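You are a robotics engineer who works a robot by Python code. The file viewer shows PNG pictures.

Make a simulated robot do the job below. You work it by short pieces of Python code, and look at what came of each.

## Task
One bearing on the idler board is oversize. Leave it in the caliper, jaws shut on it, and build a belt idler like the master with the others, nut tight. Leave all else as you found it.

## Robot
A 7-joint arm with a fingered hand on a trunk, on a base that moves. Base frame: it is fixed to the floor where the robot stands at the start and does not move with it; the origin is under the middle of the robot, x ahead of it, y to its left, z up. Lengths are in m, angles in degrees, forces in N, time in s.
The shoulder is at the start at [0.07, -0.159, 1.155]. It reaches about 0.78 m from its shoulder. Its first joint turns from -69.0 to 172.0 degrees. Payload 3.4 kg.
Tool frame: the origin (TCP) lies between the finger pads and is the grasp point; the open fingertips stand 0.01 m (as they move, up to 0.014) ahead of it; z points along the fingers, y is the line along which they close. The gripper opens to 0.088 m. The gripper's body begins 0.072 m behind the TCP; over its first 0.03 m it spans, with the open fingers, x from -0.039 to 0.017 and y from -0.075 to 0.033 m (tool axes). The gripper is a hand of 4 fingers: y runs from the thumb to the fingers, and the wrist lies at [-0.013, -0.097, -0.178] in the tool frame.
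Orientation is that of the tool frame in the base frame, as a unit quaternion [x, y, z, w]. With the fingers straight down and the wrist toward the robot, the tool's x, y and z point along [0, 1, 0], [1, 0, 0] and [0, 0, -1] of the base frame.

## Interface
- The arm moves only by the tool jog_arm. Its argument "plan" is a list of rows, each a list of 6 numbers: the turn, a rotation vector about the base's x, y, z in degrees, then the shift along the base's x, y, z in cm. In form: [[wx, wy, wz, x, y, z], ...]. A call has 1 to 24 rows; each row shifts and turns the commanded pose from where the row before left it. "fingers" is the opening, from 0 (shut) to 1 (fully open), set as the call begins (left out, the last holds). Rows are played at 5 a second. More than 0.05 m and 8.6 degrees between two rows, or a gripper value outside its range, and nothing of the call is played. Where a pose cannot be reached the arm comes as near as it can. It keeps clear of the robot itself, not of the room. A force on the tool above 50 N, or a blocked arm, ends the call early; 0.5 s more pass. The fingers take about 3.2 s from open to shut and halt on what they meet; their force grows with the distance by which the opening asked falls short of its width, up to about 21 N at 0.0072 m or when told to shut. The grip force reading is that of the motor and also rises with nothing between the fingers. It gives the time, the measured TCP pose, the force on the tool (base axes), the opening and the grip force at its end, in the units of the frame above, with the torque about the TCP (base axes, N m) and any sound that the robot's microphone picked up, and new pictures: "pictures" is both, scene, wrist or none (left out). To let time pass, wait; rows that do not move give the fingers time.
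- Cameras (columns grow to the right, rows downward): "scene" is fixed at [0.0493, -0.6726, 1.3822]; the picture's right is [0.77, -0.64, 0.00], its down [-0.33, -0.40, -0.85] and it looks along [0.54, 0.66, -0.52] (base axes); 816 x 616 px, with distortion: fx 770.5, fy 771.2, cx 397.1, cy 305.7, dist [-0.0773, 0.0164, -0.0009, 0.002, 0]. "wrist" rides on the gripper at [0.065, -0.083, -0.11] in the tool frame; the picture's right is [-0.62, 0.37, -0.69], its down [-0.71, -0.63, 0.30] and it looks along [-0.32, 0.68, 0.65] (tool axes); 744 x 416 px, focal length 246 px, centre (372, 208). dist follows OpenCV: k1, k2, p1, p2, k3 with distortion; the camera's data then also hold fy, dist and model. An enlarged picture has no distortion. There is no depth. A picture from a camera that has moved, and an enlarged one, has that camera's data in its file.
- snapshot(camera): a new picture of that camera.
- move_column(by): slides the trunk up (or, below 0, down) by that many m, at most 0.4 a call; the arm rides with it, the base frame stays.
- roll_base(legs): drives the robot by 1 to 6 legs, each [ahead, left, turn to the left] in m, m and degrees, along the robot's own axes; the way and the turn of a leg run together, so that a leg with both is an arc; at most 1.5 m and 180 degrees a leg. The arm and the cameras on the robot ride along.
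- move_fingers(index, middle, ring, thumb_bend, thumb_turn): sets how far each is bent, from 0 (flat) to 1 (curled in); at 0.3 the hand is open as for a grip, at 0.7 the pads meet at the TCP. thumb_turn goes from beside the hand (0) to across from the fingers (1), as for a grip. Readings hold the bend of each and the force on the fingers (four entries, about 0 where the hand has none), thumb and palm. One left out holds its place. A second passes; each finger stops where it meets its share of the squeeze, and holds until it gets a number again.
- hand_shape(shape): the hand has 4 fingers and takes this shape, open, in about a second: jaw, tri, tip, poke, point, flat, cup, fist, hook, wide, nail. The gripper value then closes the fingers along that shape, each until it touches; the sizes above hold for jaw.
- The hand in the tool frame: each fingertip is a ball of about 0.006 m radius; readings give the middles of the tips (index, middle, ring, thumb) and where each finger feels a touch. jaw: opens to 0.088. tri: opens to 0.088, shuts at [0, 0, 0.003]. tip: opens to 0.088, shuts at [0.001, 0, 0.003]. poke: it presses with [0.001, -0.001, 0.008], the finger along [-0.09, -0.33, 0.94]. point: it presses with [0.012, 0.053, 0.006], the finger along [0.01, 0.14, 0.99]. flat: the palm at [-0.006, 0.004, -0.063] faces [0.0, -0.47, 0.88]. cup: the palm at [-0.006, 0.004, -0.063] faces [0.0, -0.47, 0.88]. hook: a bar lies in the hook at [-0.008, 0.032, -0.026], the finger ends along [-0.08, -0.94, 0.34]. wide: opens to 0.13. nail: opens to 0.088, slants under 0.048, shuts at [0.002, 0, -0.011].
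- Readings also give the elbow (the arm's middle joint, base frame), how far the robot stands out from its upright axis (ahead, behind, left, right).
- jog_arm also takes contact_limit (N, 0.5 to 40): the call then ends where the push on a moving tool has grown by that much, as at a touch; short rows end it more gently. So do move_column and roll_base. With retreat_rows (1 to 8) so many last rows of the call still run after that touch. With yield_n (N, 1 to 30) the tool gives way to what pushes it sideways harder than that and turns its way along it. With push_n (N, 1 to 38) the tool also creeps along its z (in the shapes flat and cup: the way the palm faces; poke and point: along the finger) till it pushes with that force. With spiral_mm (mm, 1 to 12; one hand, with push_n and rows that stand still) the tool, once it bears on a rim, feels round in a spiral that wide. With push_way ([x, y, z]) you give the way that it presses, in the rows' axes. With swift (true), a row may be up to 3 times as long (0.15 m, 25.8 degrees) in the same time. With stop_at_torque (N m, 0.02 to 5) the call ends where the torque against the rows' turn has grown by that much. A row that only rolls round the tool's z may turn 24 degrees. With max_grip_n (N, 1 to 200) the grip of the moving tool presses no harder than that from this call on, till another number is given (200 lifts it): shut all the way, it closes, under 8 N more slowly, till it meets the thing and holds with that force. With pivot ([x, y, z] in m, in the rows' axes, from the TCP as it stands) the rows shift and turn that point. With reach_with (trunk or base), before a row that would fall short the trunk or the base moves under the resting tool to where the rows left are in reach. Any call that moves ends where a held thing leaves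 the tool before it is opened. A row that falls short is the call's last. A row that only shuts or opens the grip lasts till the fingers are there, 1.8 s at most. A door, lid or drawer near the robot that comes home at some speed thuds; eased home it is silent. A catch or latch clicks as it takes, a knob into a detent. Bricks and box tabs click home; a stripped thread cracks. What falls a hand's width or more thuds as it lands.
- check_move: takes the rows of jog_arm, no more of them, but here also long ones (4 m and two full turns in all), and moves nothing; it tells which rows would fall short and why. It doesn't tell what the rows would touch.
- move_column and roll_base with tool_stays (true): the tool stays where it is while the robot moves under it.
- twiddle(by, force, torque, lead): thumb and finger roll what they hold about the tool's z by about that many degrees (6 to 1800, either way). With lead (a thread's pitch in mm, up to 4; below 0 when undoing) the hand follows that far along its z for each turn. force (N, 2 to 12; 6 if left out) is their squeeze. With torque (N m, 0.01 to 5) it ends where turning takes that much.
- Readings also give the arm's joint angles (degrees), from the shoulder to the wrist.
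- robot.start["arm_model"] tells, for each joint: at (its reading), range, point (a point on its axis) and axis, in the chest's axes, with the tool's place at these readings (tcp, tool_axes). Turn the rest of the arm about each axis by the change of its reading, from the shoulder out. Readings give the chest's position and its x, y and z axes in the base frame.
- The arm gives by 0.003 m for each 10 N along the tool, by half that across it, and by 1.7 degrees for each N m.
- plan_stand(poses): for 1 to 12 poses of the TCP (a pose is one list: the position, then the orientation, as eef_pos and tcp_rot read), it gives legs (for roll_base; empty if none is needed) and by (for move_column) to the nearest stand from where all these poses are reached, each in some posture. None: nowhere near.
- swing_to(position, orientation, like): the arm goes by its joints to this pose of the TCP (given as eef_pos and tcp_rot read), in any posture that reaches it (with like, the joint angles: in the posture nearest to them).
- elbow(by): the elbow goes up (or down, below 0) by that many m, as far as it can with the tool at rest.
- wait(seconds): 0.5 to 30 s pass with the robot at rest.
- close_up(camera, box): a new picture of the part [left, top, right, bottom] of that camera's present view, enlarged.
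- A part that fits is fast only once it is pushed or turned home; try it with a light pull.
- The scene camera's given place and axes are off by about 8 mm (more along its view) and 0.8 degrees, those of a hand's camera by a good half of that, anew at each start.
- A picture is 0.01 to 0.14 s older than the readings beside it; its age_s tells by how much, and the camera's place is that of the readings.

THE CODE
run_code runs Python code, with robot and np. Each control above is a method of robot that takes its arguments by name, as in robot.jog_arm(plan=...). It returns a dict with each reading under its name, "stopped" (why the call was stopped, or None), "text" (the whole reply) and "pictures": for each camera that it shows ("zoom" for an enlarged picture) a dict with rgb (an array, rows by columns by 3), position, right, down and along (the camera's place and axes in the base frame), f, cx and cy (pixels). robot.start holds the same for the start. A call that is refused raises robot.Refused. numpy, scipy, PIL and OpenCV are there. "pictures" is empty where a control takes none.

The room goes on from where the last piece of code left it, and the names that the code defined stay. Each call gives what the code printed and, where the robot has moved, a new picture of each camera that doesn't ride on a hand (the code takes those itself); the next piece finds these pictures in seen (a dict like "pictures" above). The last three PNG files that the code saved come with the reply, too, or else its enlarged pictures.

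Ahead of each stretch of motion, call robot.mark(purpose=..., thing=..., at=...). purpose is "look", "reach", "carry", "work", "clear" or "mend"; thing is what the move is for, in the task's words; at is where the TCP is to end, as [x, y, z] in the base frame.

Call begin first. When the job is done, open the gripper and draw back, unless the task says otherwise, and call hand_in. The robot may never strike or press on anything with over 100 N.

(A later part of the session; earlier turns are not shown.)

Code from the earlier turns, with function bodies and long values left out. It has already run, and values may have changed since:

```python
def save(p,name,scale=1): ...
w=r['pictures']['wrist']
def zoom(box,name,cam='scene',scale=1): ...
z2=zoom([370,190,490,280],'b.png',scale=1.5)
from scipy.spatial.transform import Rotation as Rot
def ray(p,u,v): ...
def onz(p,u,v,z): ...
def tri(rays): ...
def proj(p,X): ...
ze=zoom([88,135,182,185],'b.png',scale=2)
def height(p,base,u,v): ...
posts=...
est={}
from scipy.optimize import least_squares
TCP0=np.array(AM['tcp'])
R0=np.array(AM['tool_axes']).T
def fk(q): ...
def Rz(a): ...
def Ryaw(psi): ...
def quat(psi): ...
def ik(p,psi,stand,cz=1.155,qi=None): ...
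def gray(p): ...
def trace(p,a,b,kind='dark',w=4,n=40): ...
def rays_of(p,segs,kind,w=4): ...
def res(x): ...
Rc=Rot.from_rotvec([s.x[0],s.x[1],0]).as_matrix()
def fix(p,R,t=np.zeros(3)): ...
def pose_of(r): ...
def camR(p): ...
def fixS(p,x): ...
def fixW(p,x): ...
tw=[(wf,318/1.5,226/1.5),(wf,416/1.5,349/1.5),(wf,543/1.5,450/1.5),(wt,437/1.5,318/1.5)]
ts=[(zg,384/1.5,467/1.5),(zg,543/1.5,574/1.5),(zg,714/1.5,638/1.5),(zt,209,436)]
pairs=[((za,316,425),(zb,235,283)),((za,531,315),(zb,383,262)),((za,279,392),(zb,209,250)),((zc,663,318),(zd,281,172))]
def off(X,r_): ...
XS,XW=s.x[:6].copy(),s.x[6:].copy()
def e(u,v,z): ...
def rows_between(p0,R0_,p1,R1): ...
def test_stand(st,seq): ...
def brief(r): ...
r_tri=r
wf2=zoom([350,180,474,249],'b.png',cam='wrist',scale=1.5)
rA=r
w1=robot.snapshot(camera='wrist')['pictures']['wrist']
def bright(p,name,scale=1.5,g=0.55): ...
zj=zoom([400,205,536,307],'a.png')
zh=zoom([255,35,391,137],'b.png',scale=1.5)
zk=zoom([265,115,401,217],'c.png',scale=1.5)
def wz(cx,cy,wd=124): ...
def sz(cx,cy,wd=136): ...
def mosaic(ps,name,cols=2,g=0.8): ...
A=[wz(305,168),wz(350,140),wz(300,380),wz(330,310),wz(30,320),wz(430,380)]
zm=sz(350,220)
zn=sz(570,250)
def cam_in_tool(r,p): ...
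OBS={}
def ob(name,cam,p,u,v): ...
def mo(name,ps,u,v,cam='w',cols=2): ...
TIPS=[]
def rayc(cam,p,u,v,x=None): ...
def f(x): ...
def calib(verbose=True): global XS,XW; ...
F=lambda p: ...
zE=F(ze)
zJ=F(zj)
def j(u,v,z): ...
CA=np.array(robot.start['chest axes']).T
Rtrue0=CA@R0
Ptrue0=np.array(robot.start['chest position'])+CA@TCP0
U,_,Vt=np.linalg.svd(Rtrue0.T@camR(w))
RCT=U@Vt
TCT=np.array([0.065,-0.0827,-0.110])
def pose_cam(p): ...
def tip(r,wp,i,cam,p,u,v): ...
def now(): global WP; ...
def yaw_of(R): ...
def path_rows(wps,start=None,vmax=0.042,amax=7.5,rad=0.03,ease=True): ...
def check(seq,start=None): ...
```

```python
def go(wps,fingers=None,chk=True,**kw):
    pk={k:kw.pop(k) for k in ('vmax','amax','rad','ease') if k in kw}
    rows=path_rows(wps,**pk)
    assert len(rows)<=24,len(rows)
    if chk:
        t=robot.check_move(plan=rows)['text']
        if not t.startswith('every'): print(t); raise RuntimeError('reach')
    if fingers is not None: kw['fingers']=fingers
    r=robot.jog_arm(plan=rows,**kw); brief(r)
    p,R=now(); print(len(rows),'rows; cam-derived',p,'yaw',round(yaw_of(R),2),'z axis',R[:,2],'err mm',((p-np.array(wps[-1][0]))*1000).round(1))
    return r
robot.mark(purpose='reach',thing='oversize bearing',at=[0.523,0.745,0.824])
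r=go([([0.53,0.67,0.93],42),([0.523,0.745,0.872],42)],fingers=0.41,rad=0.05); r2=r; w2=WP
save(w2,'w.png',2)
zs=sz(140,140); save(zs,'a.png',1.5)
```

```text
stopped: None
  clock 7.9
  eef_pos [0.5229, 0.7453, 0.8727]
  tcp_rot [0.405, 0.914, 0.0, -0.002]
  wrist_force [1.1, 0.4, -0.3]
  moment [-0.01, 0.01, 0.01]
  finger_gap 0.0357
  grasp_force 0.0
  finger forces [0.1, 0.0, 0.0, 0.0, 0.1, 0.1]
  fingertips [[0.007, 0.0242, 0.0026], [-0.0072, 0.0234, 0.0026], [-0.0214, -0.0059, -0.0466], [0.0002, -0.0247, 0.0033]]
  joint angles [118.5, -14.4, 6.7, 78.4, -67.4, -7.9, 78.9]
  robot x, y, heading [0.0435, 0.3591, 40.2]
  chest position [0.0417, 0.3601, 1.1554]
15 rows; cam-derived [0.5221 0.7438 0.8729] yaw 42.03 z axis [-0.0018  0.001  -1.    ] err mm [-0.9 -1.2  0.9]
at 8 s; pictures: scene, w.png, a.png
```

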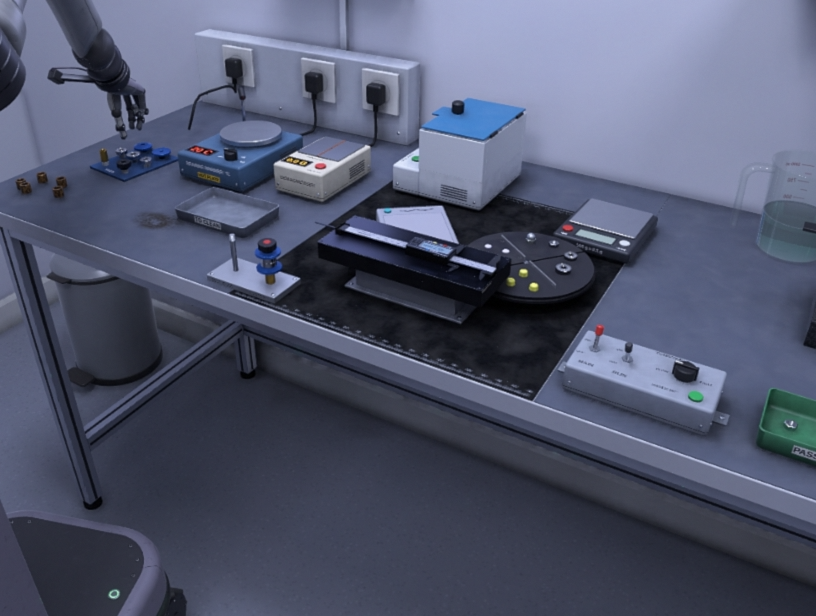

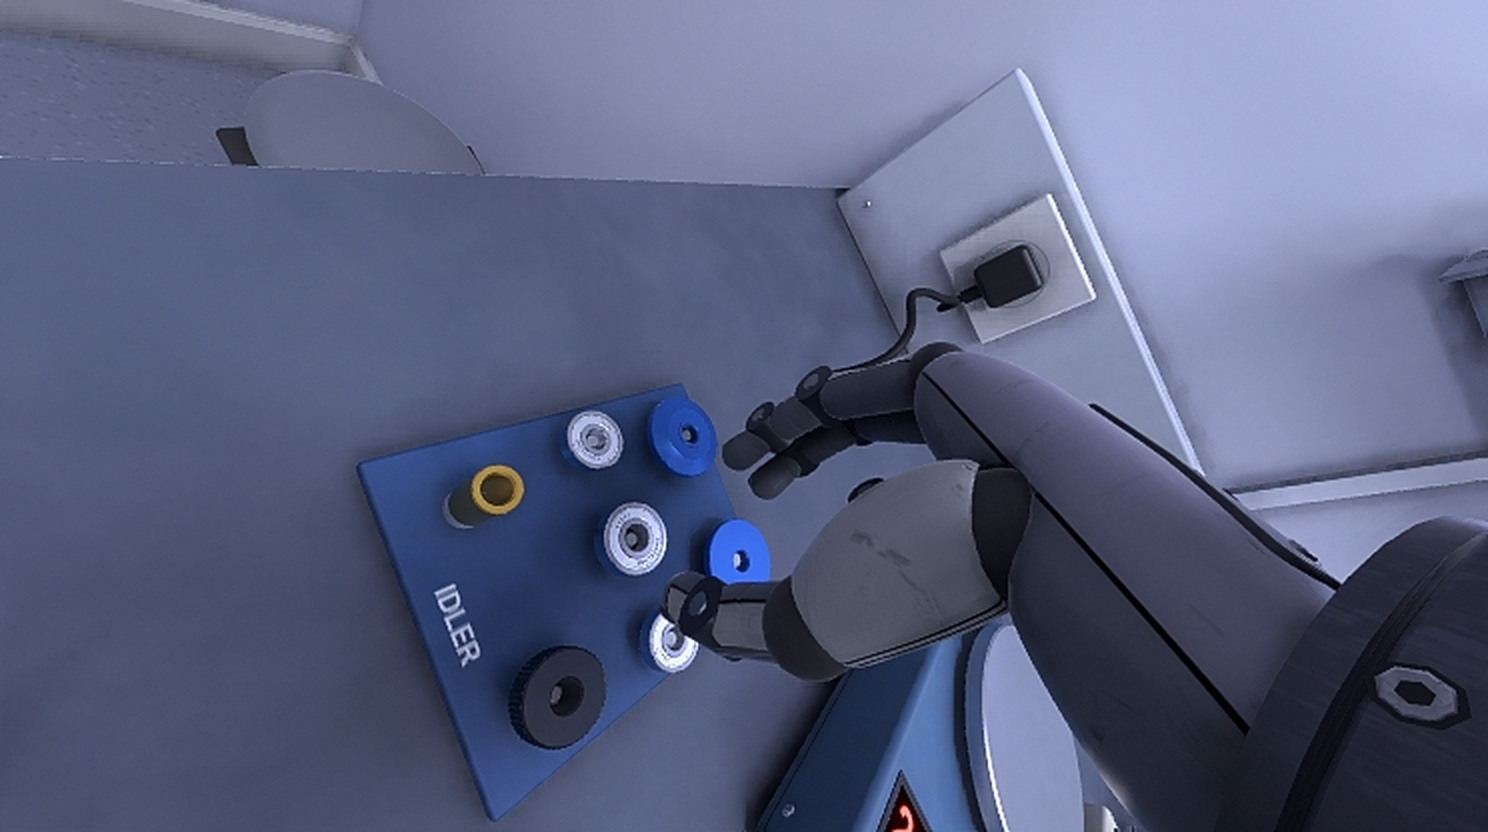

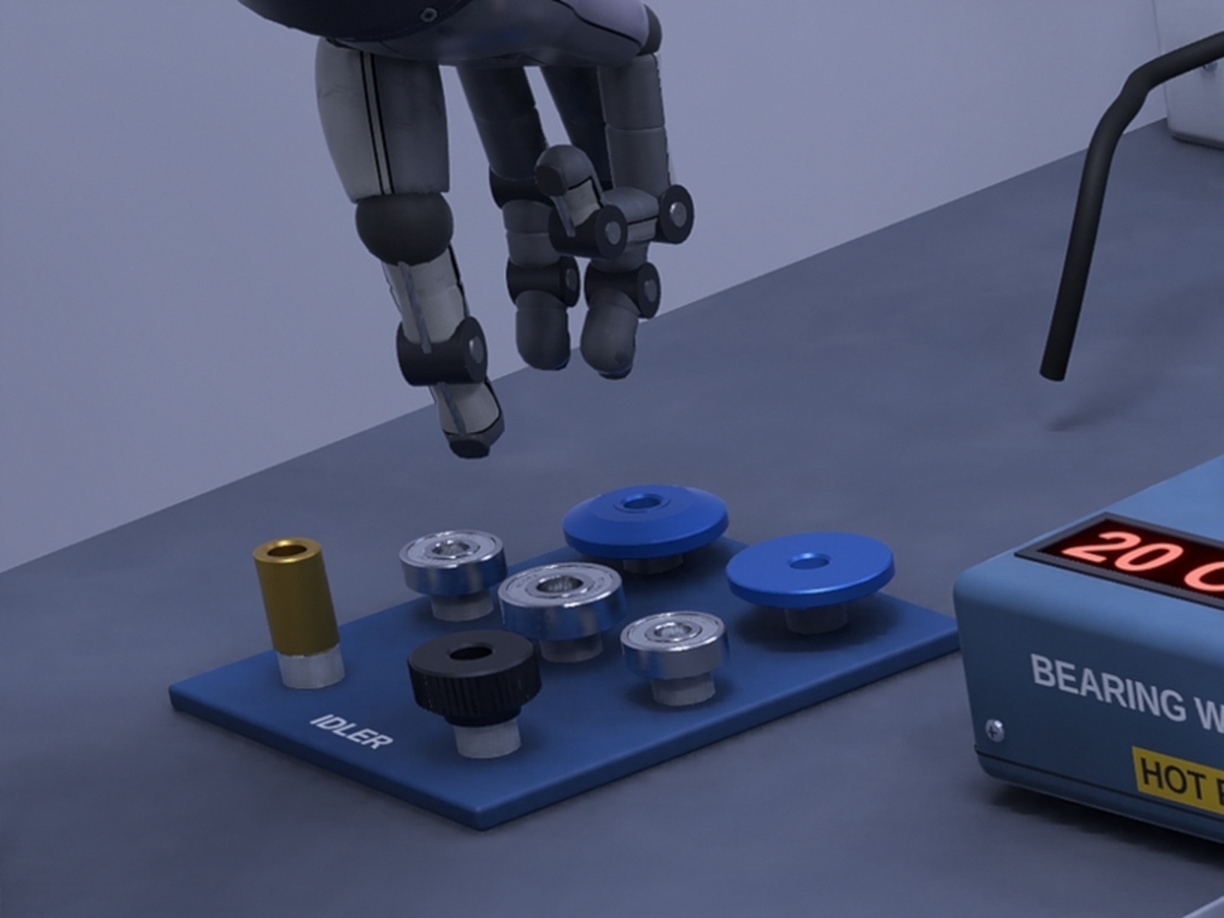

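```python
B2=[wz(325,222),wz(340,270),wz(250,250),wz(300,345),wz(375,235),wz(345,310)]
mosaic(B2,'a.png')
print(r2['elbow'])
```

```text
[0.3377, 0.5007, 1.2628]
at 8 s; pictures: a.png
```

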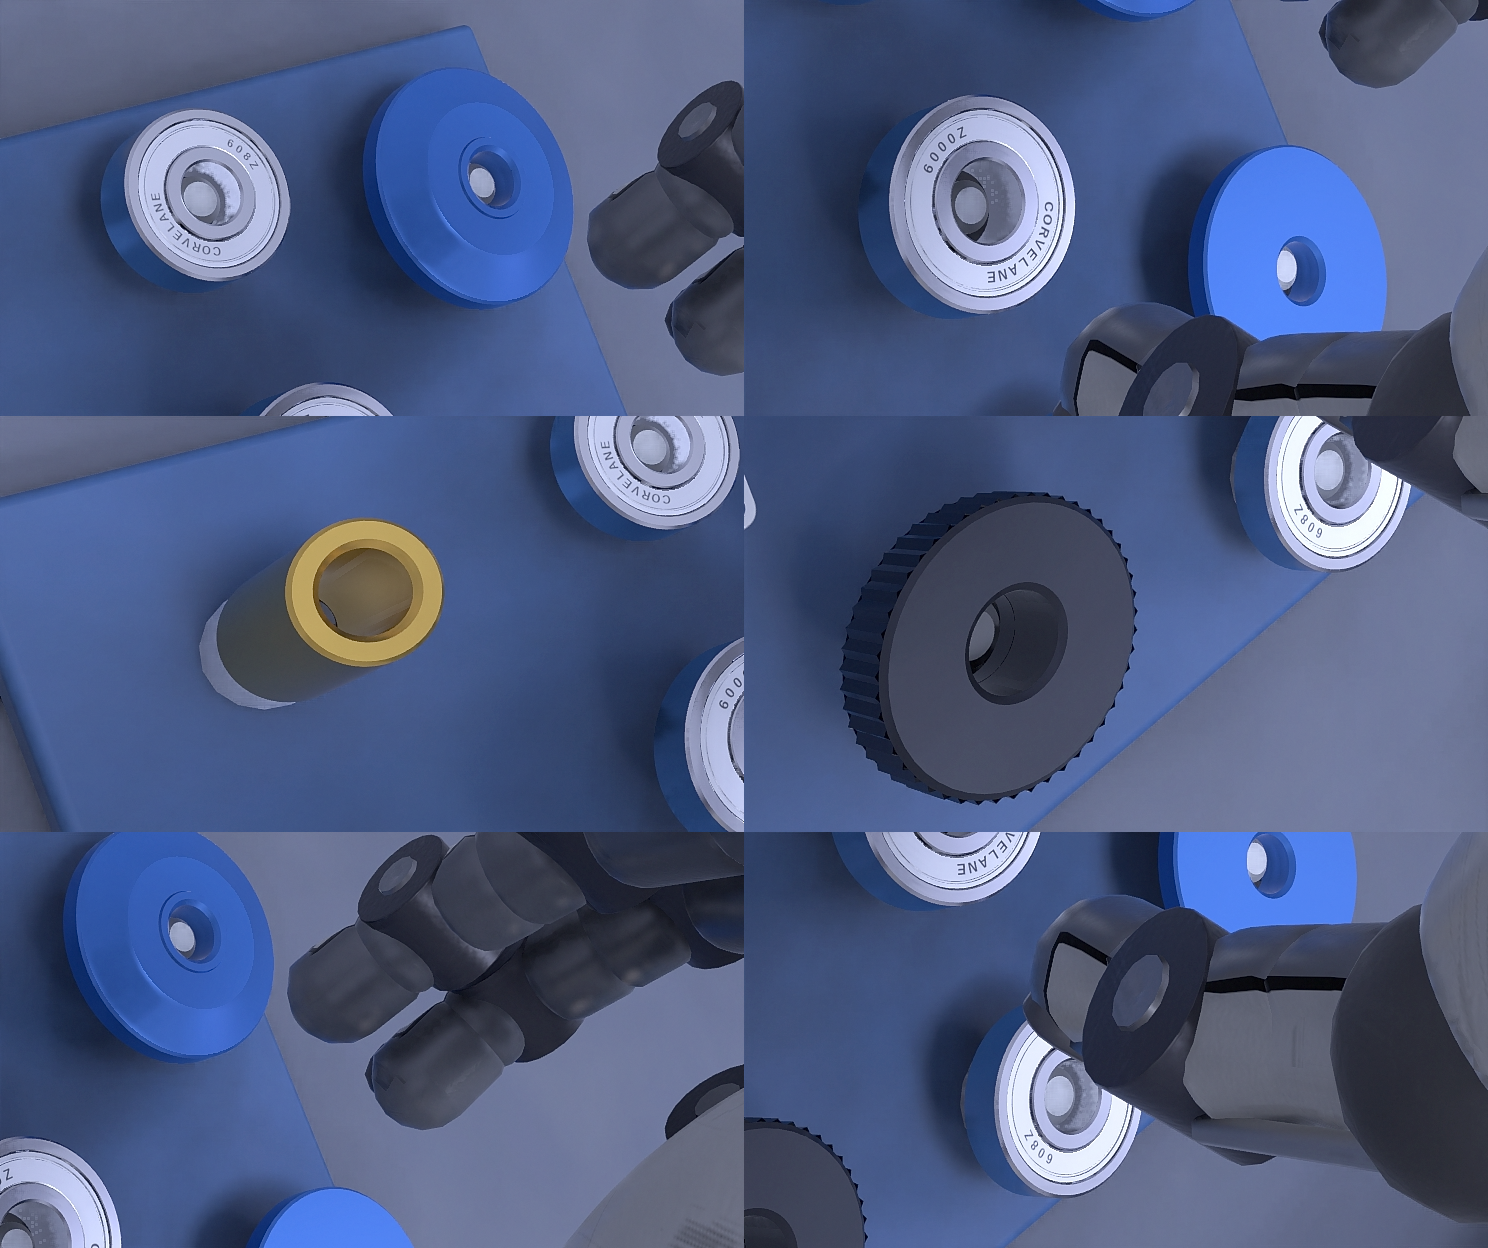

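```python
for k,(b,t,wd) in posts.items(): ob(k,'s',ze,t[0]/2,t[1]/2)
mo('b1',B2,210,194.5);mo('f1',B2,494,178);mo('big',B2,987,201);mo('f2',B2,1301,271);mo('spacer',B2,367,590.5);mo('nut',B2,1017.5,642);mo('b2',B2,1069,1090)
tip(r2,w2,0,'w',B2[4],340,990-832);tip(r2,w2,1,'w',B2[4],421,1076-832);tip(r2,w2,3,'w',B2[5],1113-744,975-832)
tip(r2,w2,0,'s',zs,544/1.5,344/1.5);tip(r2,w2,1,'s',zs,607/1.5,350/1.5);tip(r2,w2,3,'s',zs,473/1.5,421/1.5);tip(r2,w2,2,'s',zs,564/1.5,170/1.5)
calib()
PART={k:tri([rayc(*a) for a in OBS[k]])[0] for k in posts}
```

```text
[-1.5496  0.6549  0.8224] [-0.0012  0.022  -0.0046] [ 0.0791 -0.2461 -0.0971] [-0.0003 -0.0036  0.0056] cost 19.536031624747803
p0 [ 0.6156 -0.2067  0.7904] [0.18 0.18]
p1 [ 0.6603 -0.2214  0.8058] [0.24 0.24]
p2 [ 0.6182 -0.1942  0.7893] [0.37 0.37]
p3 [ 0.8011 -0.4292  0.8067] [0. 0.]
dot [0.7884 0.4565 0.8594] [0.14 0.14]
dscr1 [0.6721 0.4579 0.8197] [0.01 0.01]
dscr2 [0.703  0.3771 0.8198] [0.07 0.07]
dc1 [0.8133 0.5135 0.859 ] [0.37 0.37]
dc2 [0.8451 0.4314 0.8587] [0.02 0.02]
wscr [0.9897 0.5134 0.8249] [0. 0.]
calscr [0.6409 0.1797 0.8728] [0.19 0.19]
teal [0.7424 0.2332 0.8335] [0. 0.]
lt [0.7274 0.2264 0.8308] [0.17 0.17]
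red [0.9359 0.0214 0.8275] [0.17 0.17]
tscr [0.8136 0.0453 0.833 ] [0.03 0.03]
spacer [0.472  0.7666 0.8374] [0. 0.]
nut [0.4876 0.707  0.8294] [0.03 0.03]
b1 [0.5127 0.7842 0.8223] [0.09 0.09]
big [0.5226 0.7469 0.8232] [0.07 0.07]
b2 [0.5324 0.7099 0.8217] [0.18 0.18]
f1 [0.5577 0.7856 0.8223] [0.02 0.02]
f2 [0.5723 0.7289 0.8223] [0.09 0.09]
w [0.2 0.1 0.1]; s [-0.   0.3  0.1]; w [0.6 0.2 0.5]; s [0.6 0.1 0.7]; w [-0.2  0.3 -0.5]; s [-0.4  0.7 -0.2]; w [ 0.5 -0.3  0.3]; s [-0.1 -0.3 -0.2]; w [-0.2 -0.5  0. ]; w [0.3 0.1 0.3]; s [ 0.6 -0.3  0.2]; s [0.1 0.2 0.8]; s [ 0.5 -0.4 -0.3]; s [ 0.1 -0.1 -0. ]; w [ 0.2 -0.2  0.2]; w [-0.2 -0.9 -0.3]; w [-1.   0.1 -0.8]; s [0.1 0.1 0.3]; s [-0.6  0.4  0.5]; s [-0.7 -0.1 -0.9]; s [-0.1 -0.2 -0.7];
at 8 s; pictures: none, as the robot has not moved
```

```python
F=lambda p:fixS(p,XS)
zJ=F(zj);ZP=0.872
c0=j(975,1026,ZP);c1=j(1335,641,ZP);c2=onz(F(zm),214,437,ZP);c3=onz(F(zm),438,279,ZP)
CT=(c2-c0+c3-c1);CT/=np.linalg.norm(CT);CN=np.array([CT[1],-CT[0],0]);print(c0,c1,c2,c3,np.degrees(np.arctan2(CN[1],CN[0])))
def cal(X): d=X-c0; return np.array([d@CN,d@CT,d[2]])*1000
def uncal(n,t,h): return c0+(CN*n+CT*t+np.array([0,0,h]))/1000
def onplane(p,u,v,X0,nn):
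    o,d=ray(p,u,v); return o+d*((X0-o)@nn)/(d@nn)
sb=j(1151,820,ZP);print('support',cal(sb),'top',cal(onplane(zJ,1154/2,696/2,sb,CT)))
for nm,u,v in [('end near top',1088,832),('end near bot',1087,862),('scale near',1106,809),('scale far',1147,763)]:
    print(nm,cal(onplane(zJ,u/2,v/2,sb,CT)))
for h in (5,7,9,11):
    z=ZP+h/1000
    print(h,[ (nm,cal(j(u,v,z))[:2].round(1)) for nm,u,v in [('froot',1037,716),('ftip',1180,597),('sroot',677,588),('stip',802,486),('beam near',985,778)]], cal(onz(F(zm),403,347,z))[:2].round(1))
for h in (13,16,19):
    z=ZP+h/1000
    print(h,[ (nm,cal(j(u,v,z))[:2].round(1)) for nm,u,v in [('nl',72,482),('nr',570,622),('fr',672,525),('fl',185,388),('pad',185,441),('zero',420,455)]])
zq=robot.close_up(camera='scene',box=[465,240,525,290])['pictures']['zoom'];bright(zq,'a.png',1.5,0.45)
zr=robot.close_up(camera='scene',box=[390,222,450,268])['pictures']['zoom'];bright(zr,'b.png',1.5,0.45)
```

```text
[ 0.6446 -0.0811  0.872 ] [ 0.7334 -0.0468  0.872 ] [0.5546 0.1515 0.872 ] [0.6441 0.1863 0.872 ] 21.0596106714139
support [48.3533  1.6078  0.    ] top [45.9806  1.6078 16.5786]
end near top [30.5941  1.6078  7.4874]
end near bot [31.0424  1.6078  3.5505]
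scale near [35.1199  1.6078  8.0412]
scale far [45.6986  1.6078  8.4407]
5 [('froot', array([54.5, 18.3])), ('ftip', array([87. , 15.8])), ('sroot', array([59.9, 64.8])), ('stip', array([88.7, 63.3])), ('beam near', array([39.3, 17.5]))] [ 52.3 231.5]
7 [('froot', array([51.2, 17. ])), ('ftip', array([83.7, 14.5])), ('sroot', array([56.6, 63.3])), ('stip', array([85.3, 61.8])), ('beam near', array([36.1, 16.2]))] [ 49.  229.3]
9 [('froot', array([47.9, 15.6])), ('ftip', array([80.3, 13.1])), ('sroot', array([53.3, 61.8])), ('stip', array([81.9, 60.3])), ('beam near', array([32.9, 14.8]))] [ 45.8 227.1]
11 [('froot', array([44.7, 14.3])), ('ftip', array([76.9, 11.8])), ('sroot', array([50.1, 60.3])), ('stip', array([78.5, 58.8])), ('beam near', array([29.7, 13.5]))] [ 42.5 224.9]
13 [('nl', array([ 33.7, 127.7])), ('nr', array([33.9, 65.3])), ('fr', array([59.4, 65.6])), ('fl', array([ 59.8, 127.8])), ('pad', array([ 48.7, 121.6])), ('zero', array([59.4, 97.3]))]
16 [('nl', array([ 28.8, 125. ])), ('nr', array([29.1, 63. ])), ('fr', array([54.4, 63.3])), ('fl', array([ 54.8, 125.1])), ('pad', array([ 43.7, 118.9])), ('zero', array([54.4, 94.8]))]
19 [('nl', array([ 24. , 122.3])), ('nr', array([24.2, 60.7])), ('fr', array([49.4, 61. ])), ('fl', array([ 49.8, 122.4])), ('pad', array([ 38.8, 116.3])), ('zero', array([49.4, 92.3]))]
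at 8 s; pictures: a.png, b.png
```

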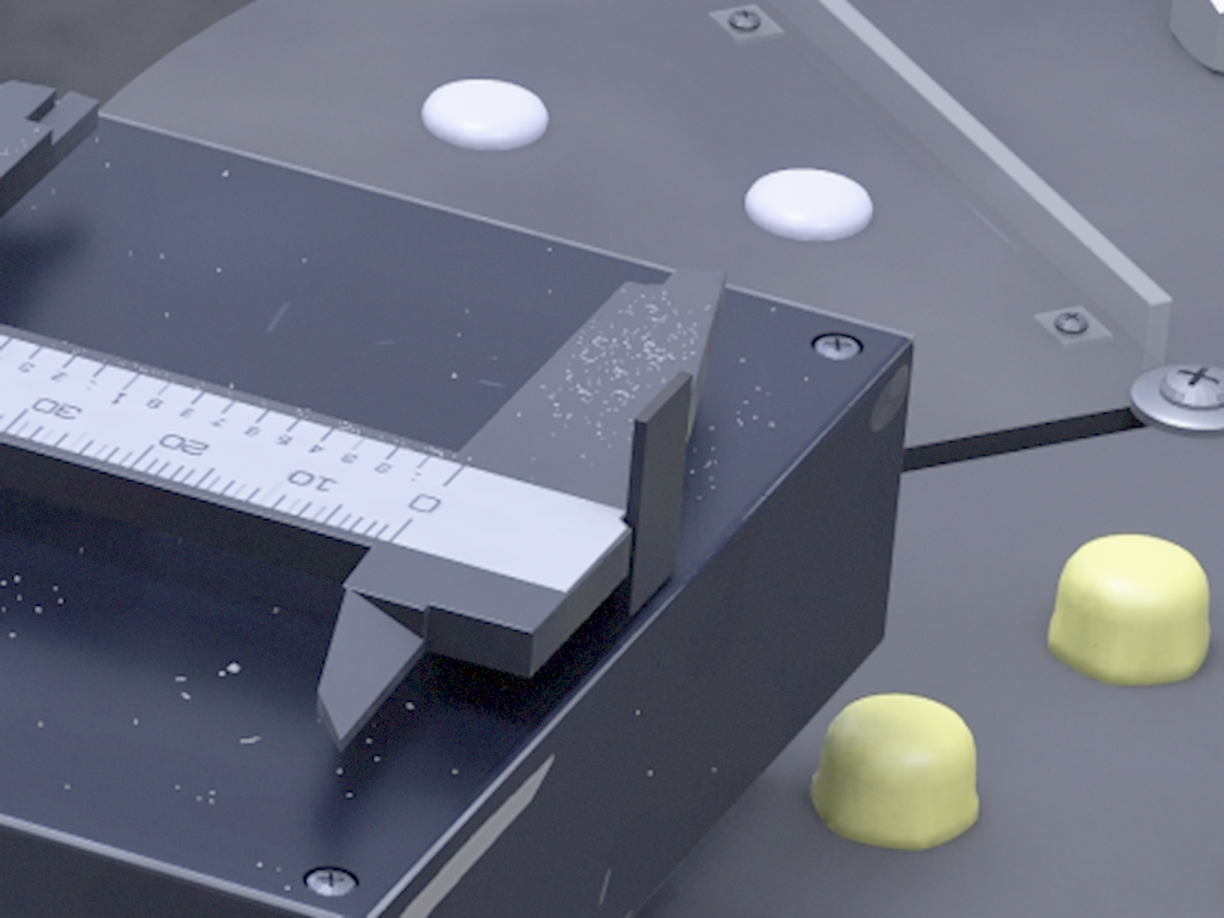

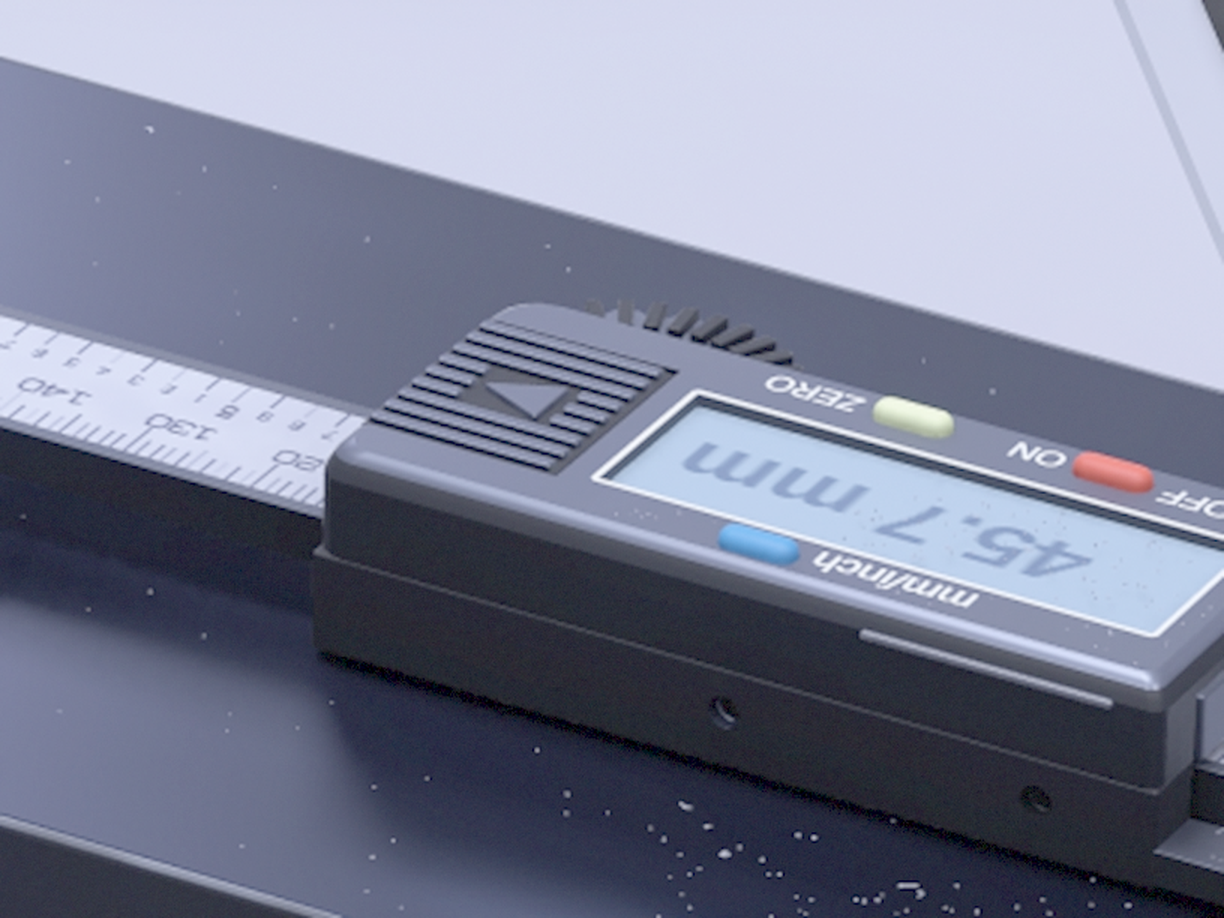

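```python
r=go([([0.5223,0.7466,0.8237],42)],vmax=0.02); r3=r; w3=WP
zs=sz(140,140); zw=wz(365,265,150); mosaic([zs,zw],'a.png')
def circ(cam,p,C,rad,n=60,axis=None):
    q=fixS(p,XS) if cam=='s' else fixW(p,XW)
    a=np.linspace(0,2*np.pi,n);pts=np.c_[np.cos(a),np.sin(a),0*a]*rad
    if axis is not None: pts=pts@Rot.align_vectors([axis],[[0,0,1]])[0].as_matrix().T
    return proj(q,np.array(C)+pts)
print(proj(fixW(zw,XW),PART['big']))
```

```text
stopped: None
  clock 9.3
  eef_pos [0.5232, 0.7486, 0.8229]
  tcp_rot [0.405, 0.914, 0.0, -0.002]
  wrist_force [0.7, -0.4, 0.2]
  moment [0.0, -0.02, 0.01]
  finger_gap 0.0357
  grasp_force 0.0
  finger forces [0.0, 0.0, 0.1, 0.0, 0.0, 0.0]
  fingertips [[0.007, 0.0242, 0.0026], [-0.0072, 0.0234, 0.0026], [-0.0214, -0.0059, -0.0466], [0.0002, -0.0247, 0.0033]]
  joint angles [110.0, -21.0, -2.6, 72.7, -65.3, -2.4, 84.6]
  robot x, y, heading [0.0435, 0.3591, 40.2]
  chest position [0.0416, 0.3602, 1.1554]
5 rows; cam-derived [0.5222 0.7473 0.8242] yaw 42.1 z axis [-0.0006 -0.0005 -1.    ] err mm [-0.1  0.7  0.5]
[369.2021 198.1021]
at 9 s; pictures: scene, a.png
```

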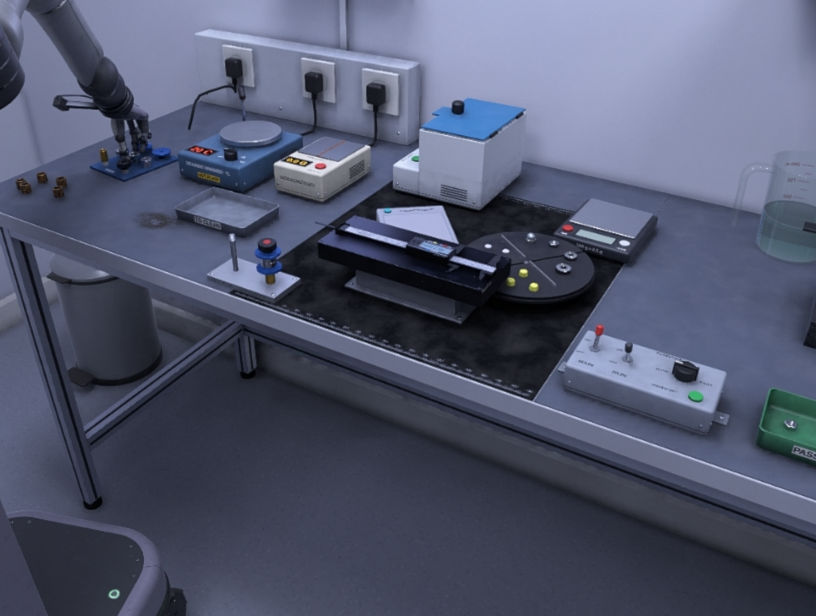

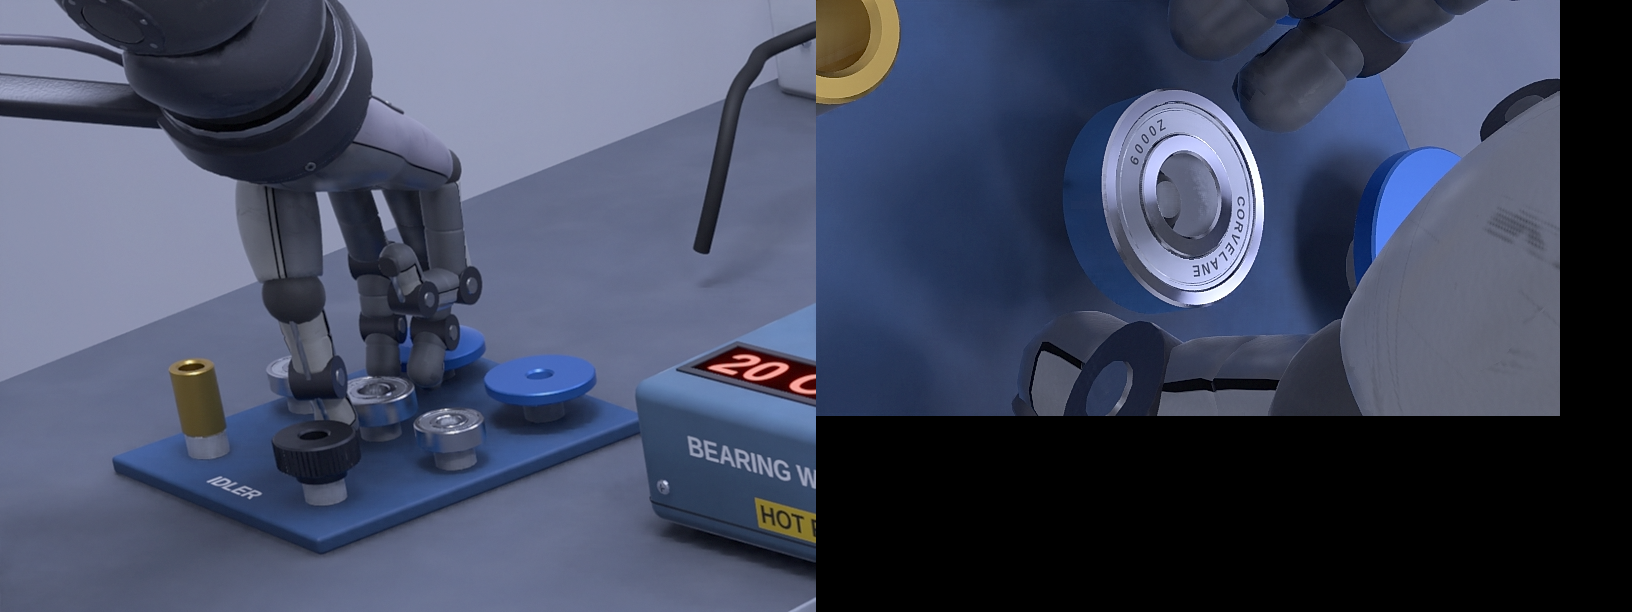

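```python
ob('big','w',zw,371,195)
r=robot.jog_arm(plan=[[0,0,0,0,-0.04,-0.06],[0]*6],fingers=0,max_grip_n=10); print(r['text']); r4=r
print(now())
zs=sz(140,140); zw=wz(365,265,150); mosaic([zs,zw],'a.png')
CALP=uncal(74.5,39,0); print(CALP)
print(check([([0.522,0.747,0.87],42),([0.56,0.56,0.95],35),([0.67,0.06,0.95],-8),([CALP[0],CALP[1],0.915],-14),([CALP[0],CALP[1],0.882],-14)]))
```

```text
clock: 11.1
eef_pos: [0.5222, 0.7476, 0.8215]
tcp_rot: [0.405, 0.914, 0.0, -0.002]
wrist_force: [0.3, -0.3, 0.5]
moment: [0.02, -0.02, 0.02]
finger_gap: 0.019
grasp_force: 9.9
shape: tri
bend: [0.61, 0.61, 0.99, 0.61, 1.0]
finger forces: [4.5, 4.5, 0.0, 0.0, 8.8, 0.1]
fingertips: [[0.008, 0.0158, 0.0027], [-0.0068, 0.0161, 0.0033], [-0.0212, -0.0069, -0.0516], [-0.0003, -0.0172, 0.0033]]
touch: [[0.0058, 0.012, 0.0032], [-0.0051, 0.0121, 0.0026], -, [0.0002, -0.0126, 0.0033]]
joint angles: [109.8, -21.2, -3.0, 72.7, -65.2, -2.1, 84.7]
elbow: [0.3285, 0.5222, 1.2161]
joints allow a turn about the tool's z of: [0.0, -80.0]
trunk travel left (down, up): [-0.778, 0.062]
robot x, y, heading: [0.0435, 0.3591, 40.2]
stands out: [0.668, 0.247, 0.26, 0.254]
chest position: [0.0417, 0.3601, 1.1554]
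chest axes: [[0.7652, 0.6438, -0.001], [-0.6438, 0.7652, 0.0004], [0.001, 0.0003, 1.0]]
(array([0.5231, 0.7472, 0.8228]), array([[-0.6719,  0.7406, -0.0001],
       [ 0.7406,  0.6719,  0.    ],
       [ 0.0001, -0.0001, -1.    ]]))
[ 0.7001 -0.0179  0.872 ]
every row is in reach
fingertips at the last pose, as now bent (base frame): [[0.717, -0.015, 0.878], [0.714, -0.029, 0.878], [0.689, -0.037, 0.933], [0.683, -0.014, 0.878]]
at 11 s; pictures: scene, a.png
```

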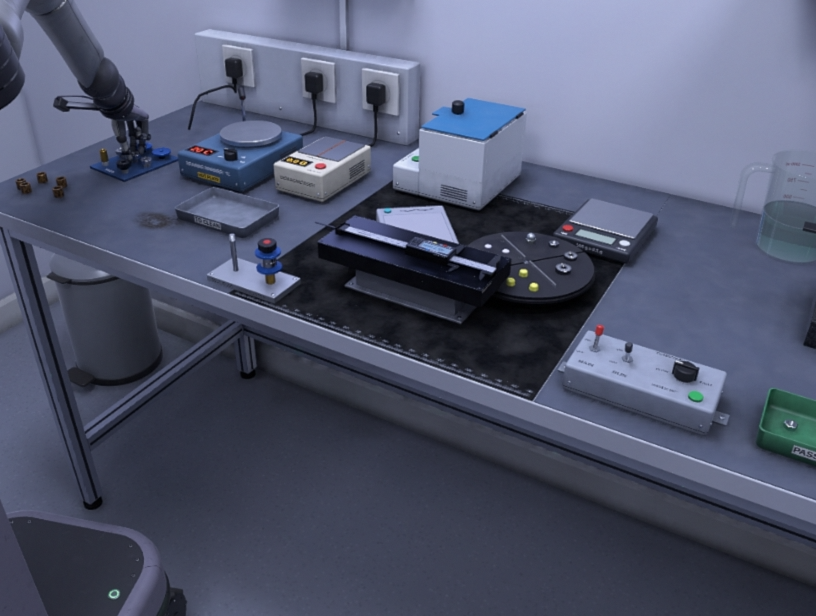

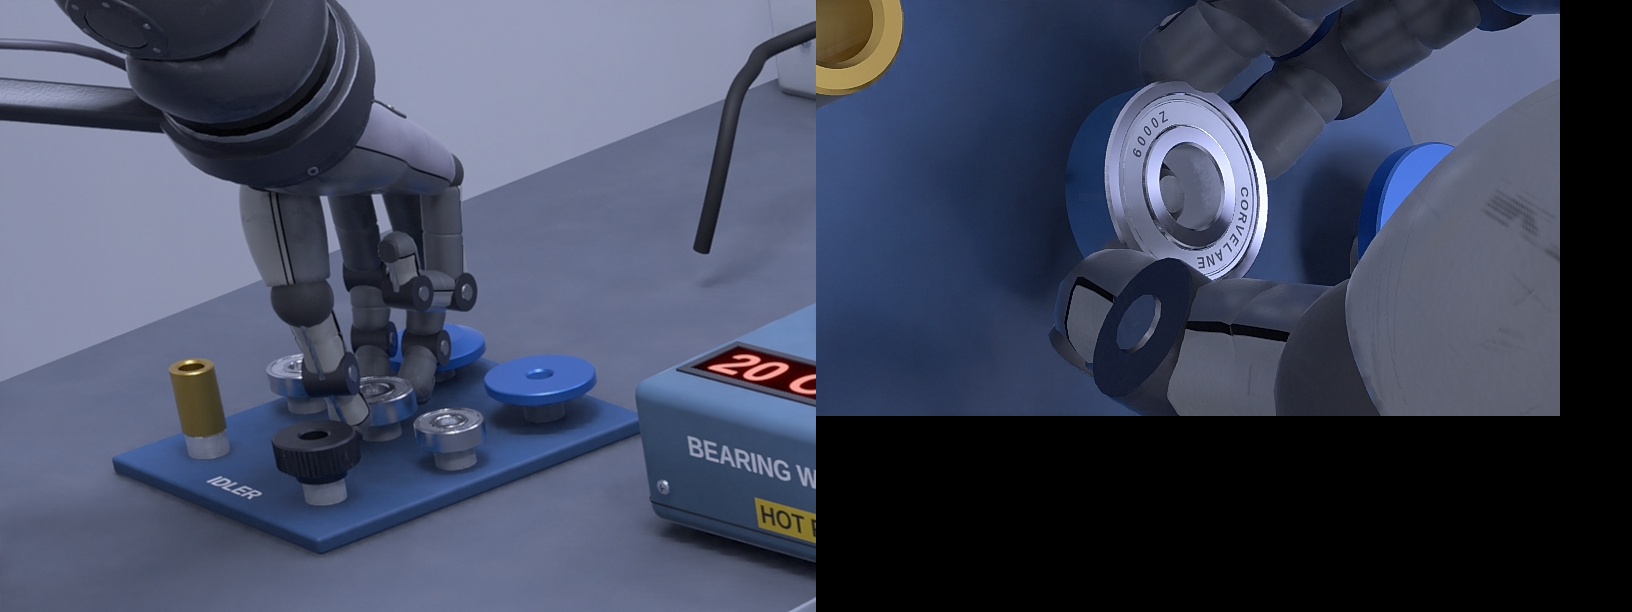

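```python
zw_grip=zw
robot.mark(purpose='carry',thing='oversize bearing',at=[float(CALP[0]),float(CALP[1]),0.883])
r=go([([0.5231,0.7472,0.885],42),([0.56,0.56,0.95],35),([0.675,0.06,0.945],-8),([CALP[0],CALP[1],0.915],-14)],vmax=0.047,amax=8,rad=[0.025,0.06,0.05]); r5=r;w5=WP
save(w5,'w.png',2)
zs=sz(468,235); bright(zs,'a.png',1.5,0.7); zw=wz(345,275,170); bright(zw,'b.png',2,0.6)
```

```text
stopped: None
  clock 16.7
  eef_pos [0.6997, -0.0184, 0.9154]
  tcp_rot [0.788, 0.615, -0.001, 0.0]
  wrist_force [-0.2, -0.6, -0.3]
  moment [0.04, -0.02, 0.0]
  finger_gap 0.0194
  grasp_force 10.4
  finger forces [4.9, 4.4, 0.0, 0.1, 9.0, 0.0]
  fingertips [[0.008, 0.0158, 0.0027], [-0.0068, 0.0161, 0.0033], [-0.0211, -0.0038, -0.0546], [0.0013, -0.0167, 0.0027]]
  joint angles [127.5, 49.5, -64.9, 70.1, -94.6, 34.6, 103.5]
  robot x, y, heading [0.0435, 0.3591, 40.2]
  chest position [0.0423, 0.3583, 1.1557]
22 rows; cam-derived [ 0.6997 -0.0176  0.9158] yaw -14.18 z axis [ 0.0003 -0.0046 -1.    ] err mm [-0.4  0.4  0.8]
at 17 s; pictures: scene, w.png, a.png, b.png
```

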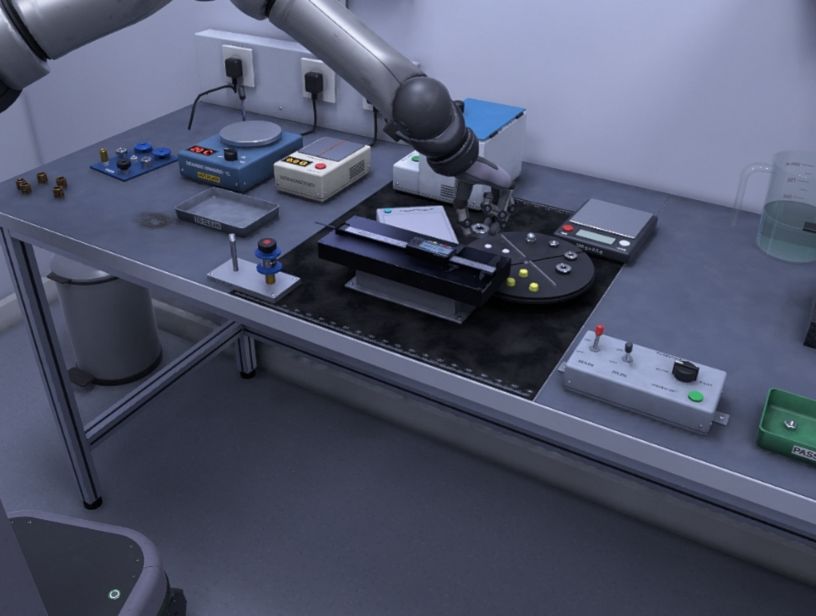

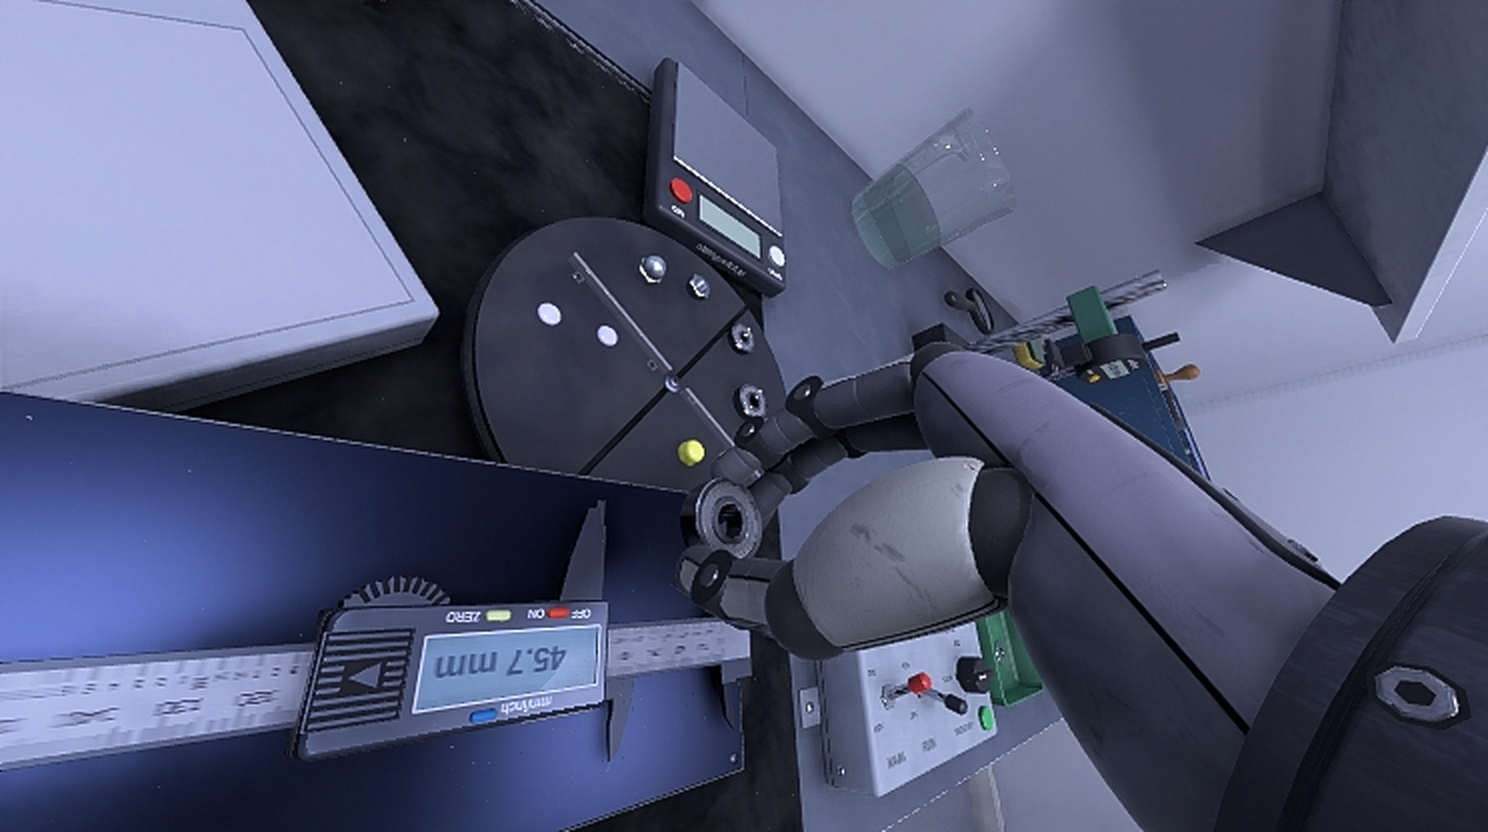

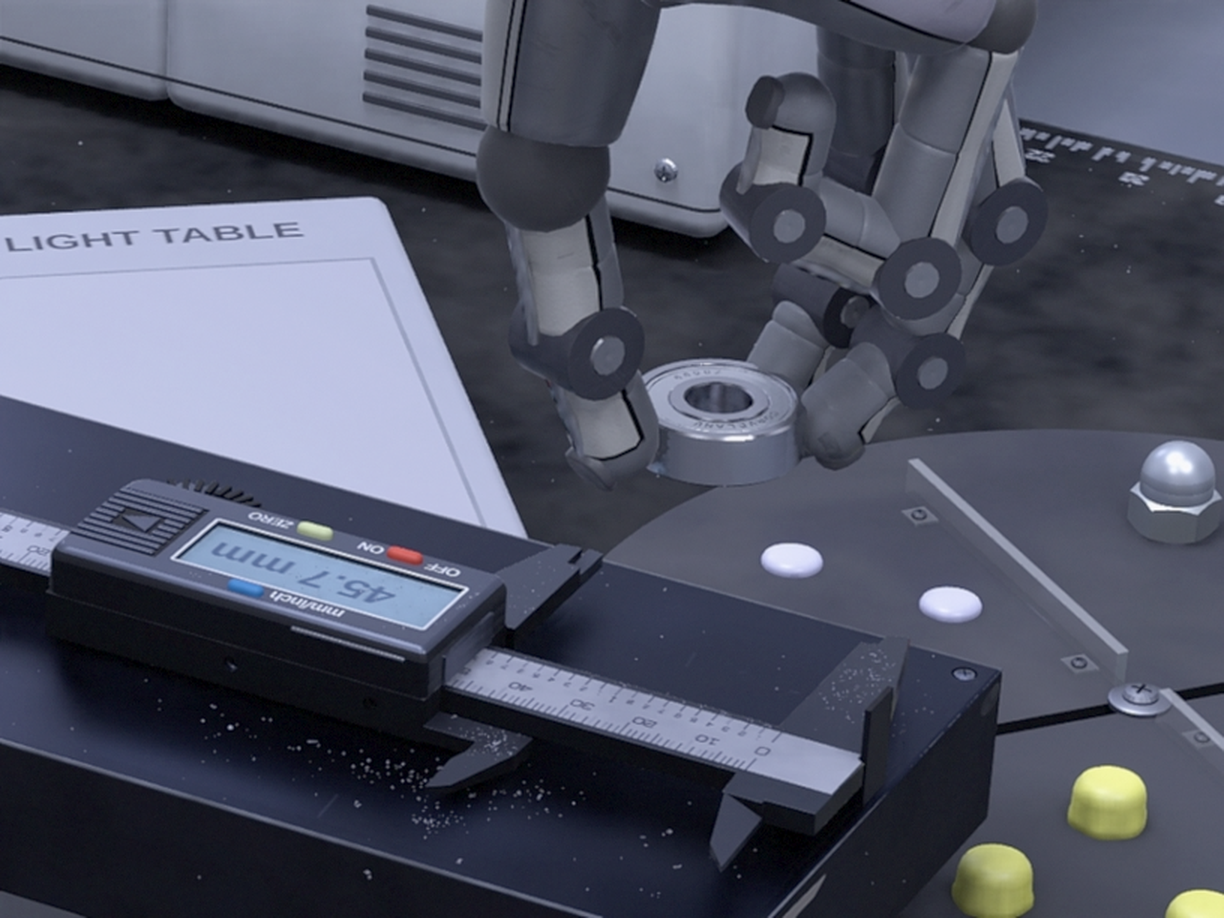

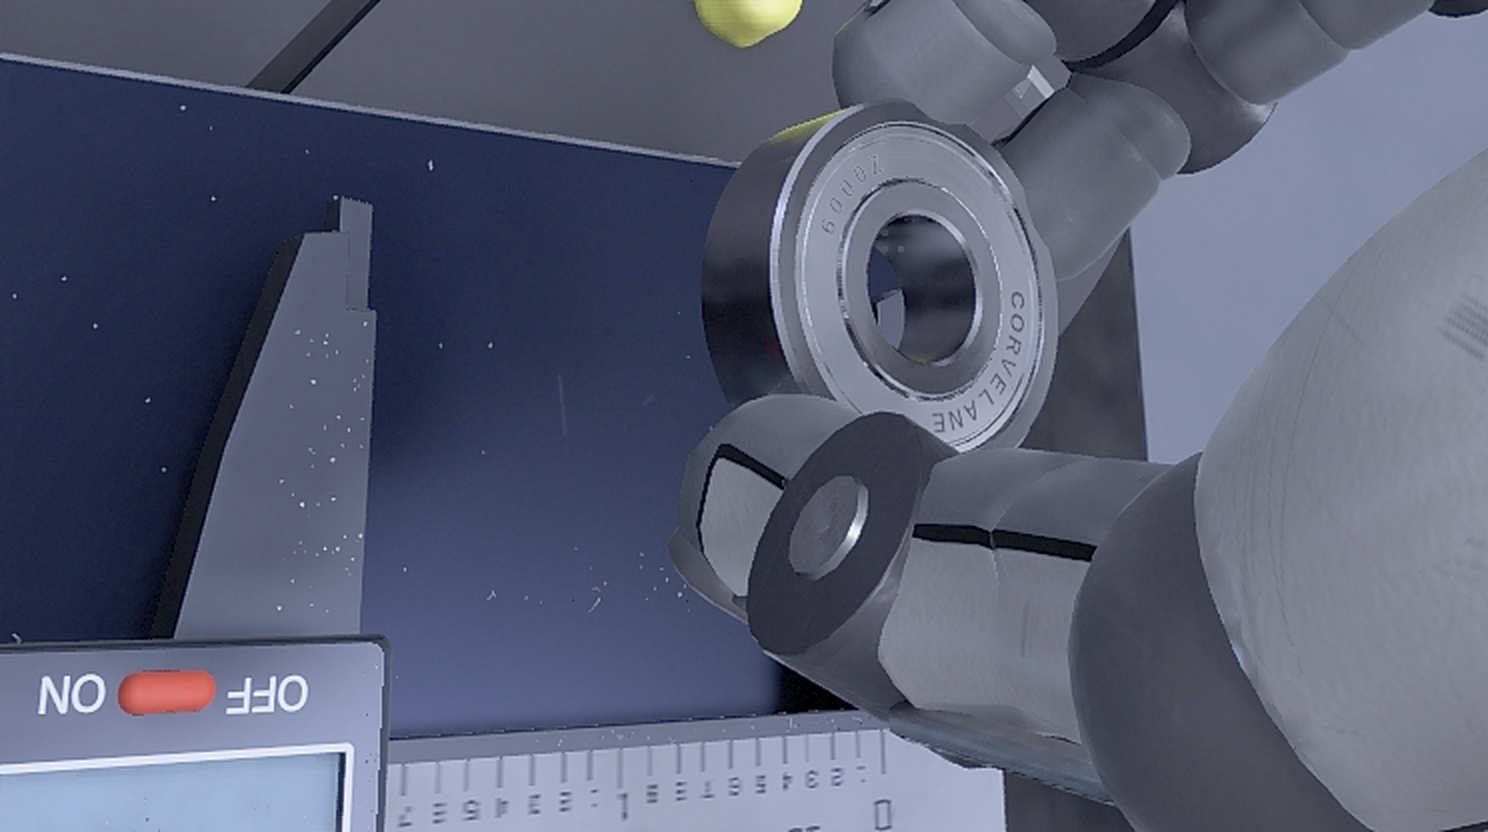

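```python
C5=[wz(200,335,150),wz(345,355)]
mosaic(C5,'a.png',g=0.6)
def t2(a,b):
    X,e_=tri([rayc('s',*a),rayc('w',*b)]); return X,round(e_[0]*2000,2)
for nm,a,b in [('bearing',(zs,719/1.5,397/1.5),(zw,920/2,288/2)),('stip',(zj,802/2,486/2),(zw,372/2,205/2)),('lcd corner',(zj,625/2,535/2),(zw,352/2,745/2)),('inch0',(zj,1031/2,737/2),(zw,884/2,773/2)),('scratch',(zj,921/2,628/2),(zw,562/2,404/2)),('dust',(zj,886/2,535/2),(zw,431/2,165/2))]:
    X,e_=t2(a,b);print(nm,X,cal(X).round(1),e_)
p,R=pose_cam(w5)
print('tcp',cal(p),[cal(p+R@np.array(f)).round(1) for f in r5['fingertips']])
```

```text
bearing [ 0.7003 -0.017   0.916 ] [75.  39.8 44. ] 0.57
stip [0.7019 0.0063 0.8798] [84.9 61.   7.8] 1.33
lcd corner [ 0.6663 -0.0026  0.8892] [48.5 65.5 17.2] 1.31
inch0 [ 0.6807 -0.0522  0.8812] [44.  14.   9.2] 1.13
scratch [ 0.698  -0.0178  0.8734] [72.5 40.   1.4] 1.16
dust [0.7099 0.0004 0.8734] [90.2 52.6  1.4] 1.32
tcp [74.2113 39.5022 43.8064] [array([91.7, 36.9, 41.1]), array([83.4, 24.6, 40.6]), array([59. , 24.7, 98.5]), array([61.3, 50.2, 41.1])]
at 17 s; pictures: a.png
```

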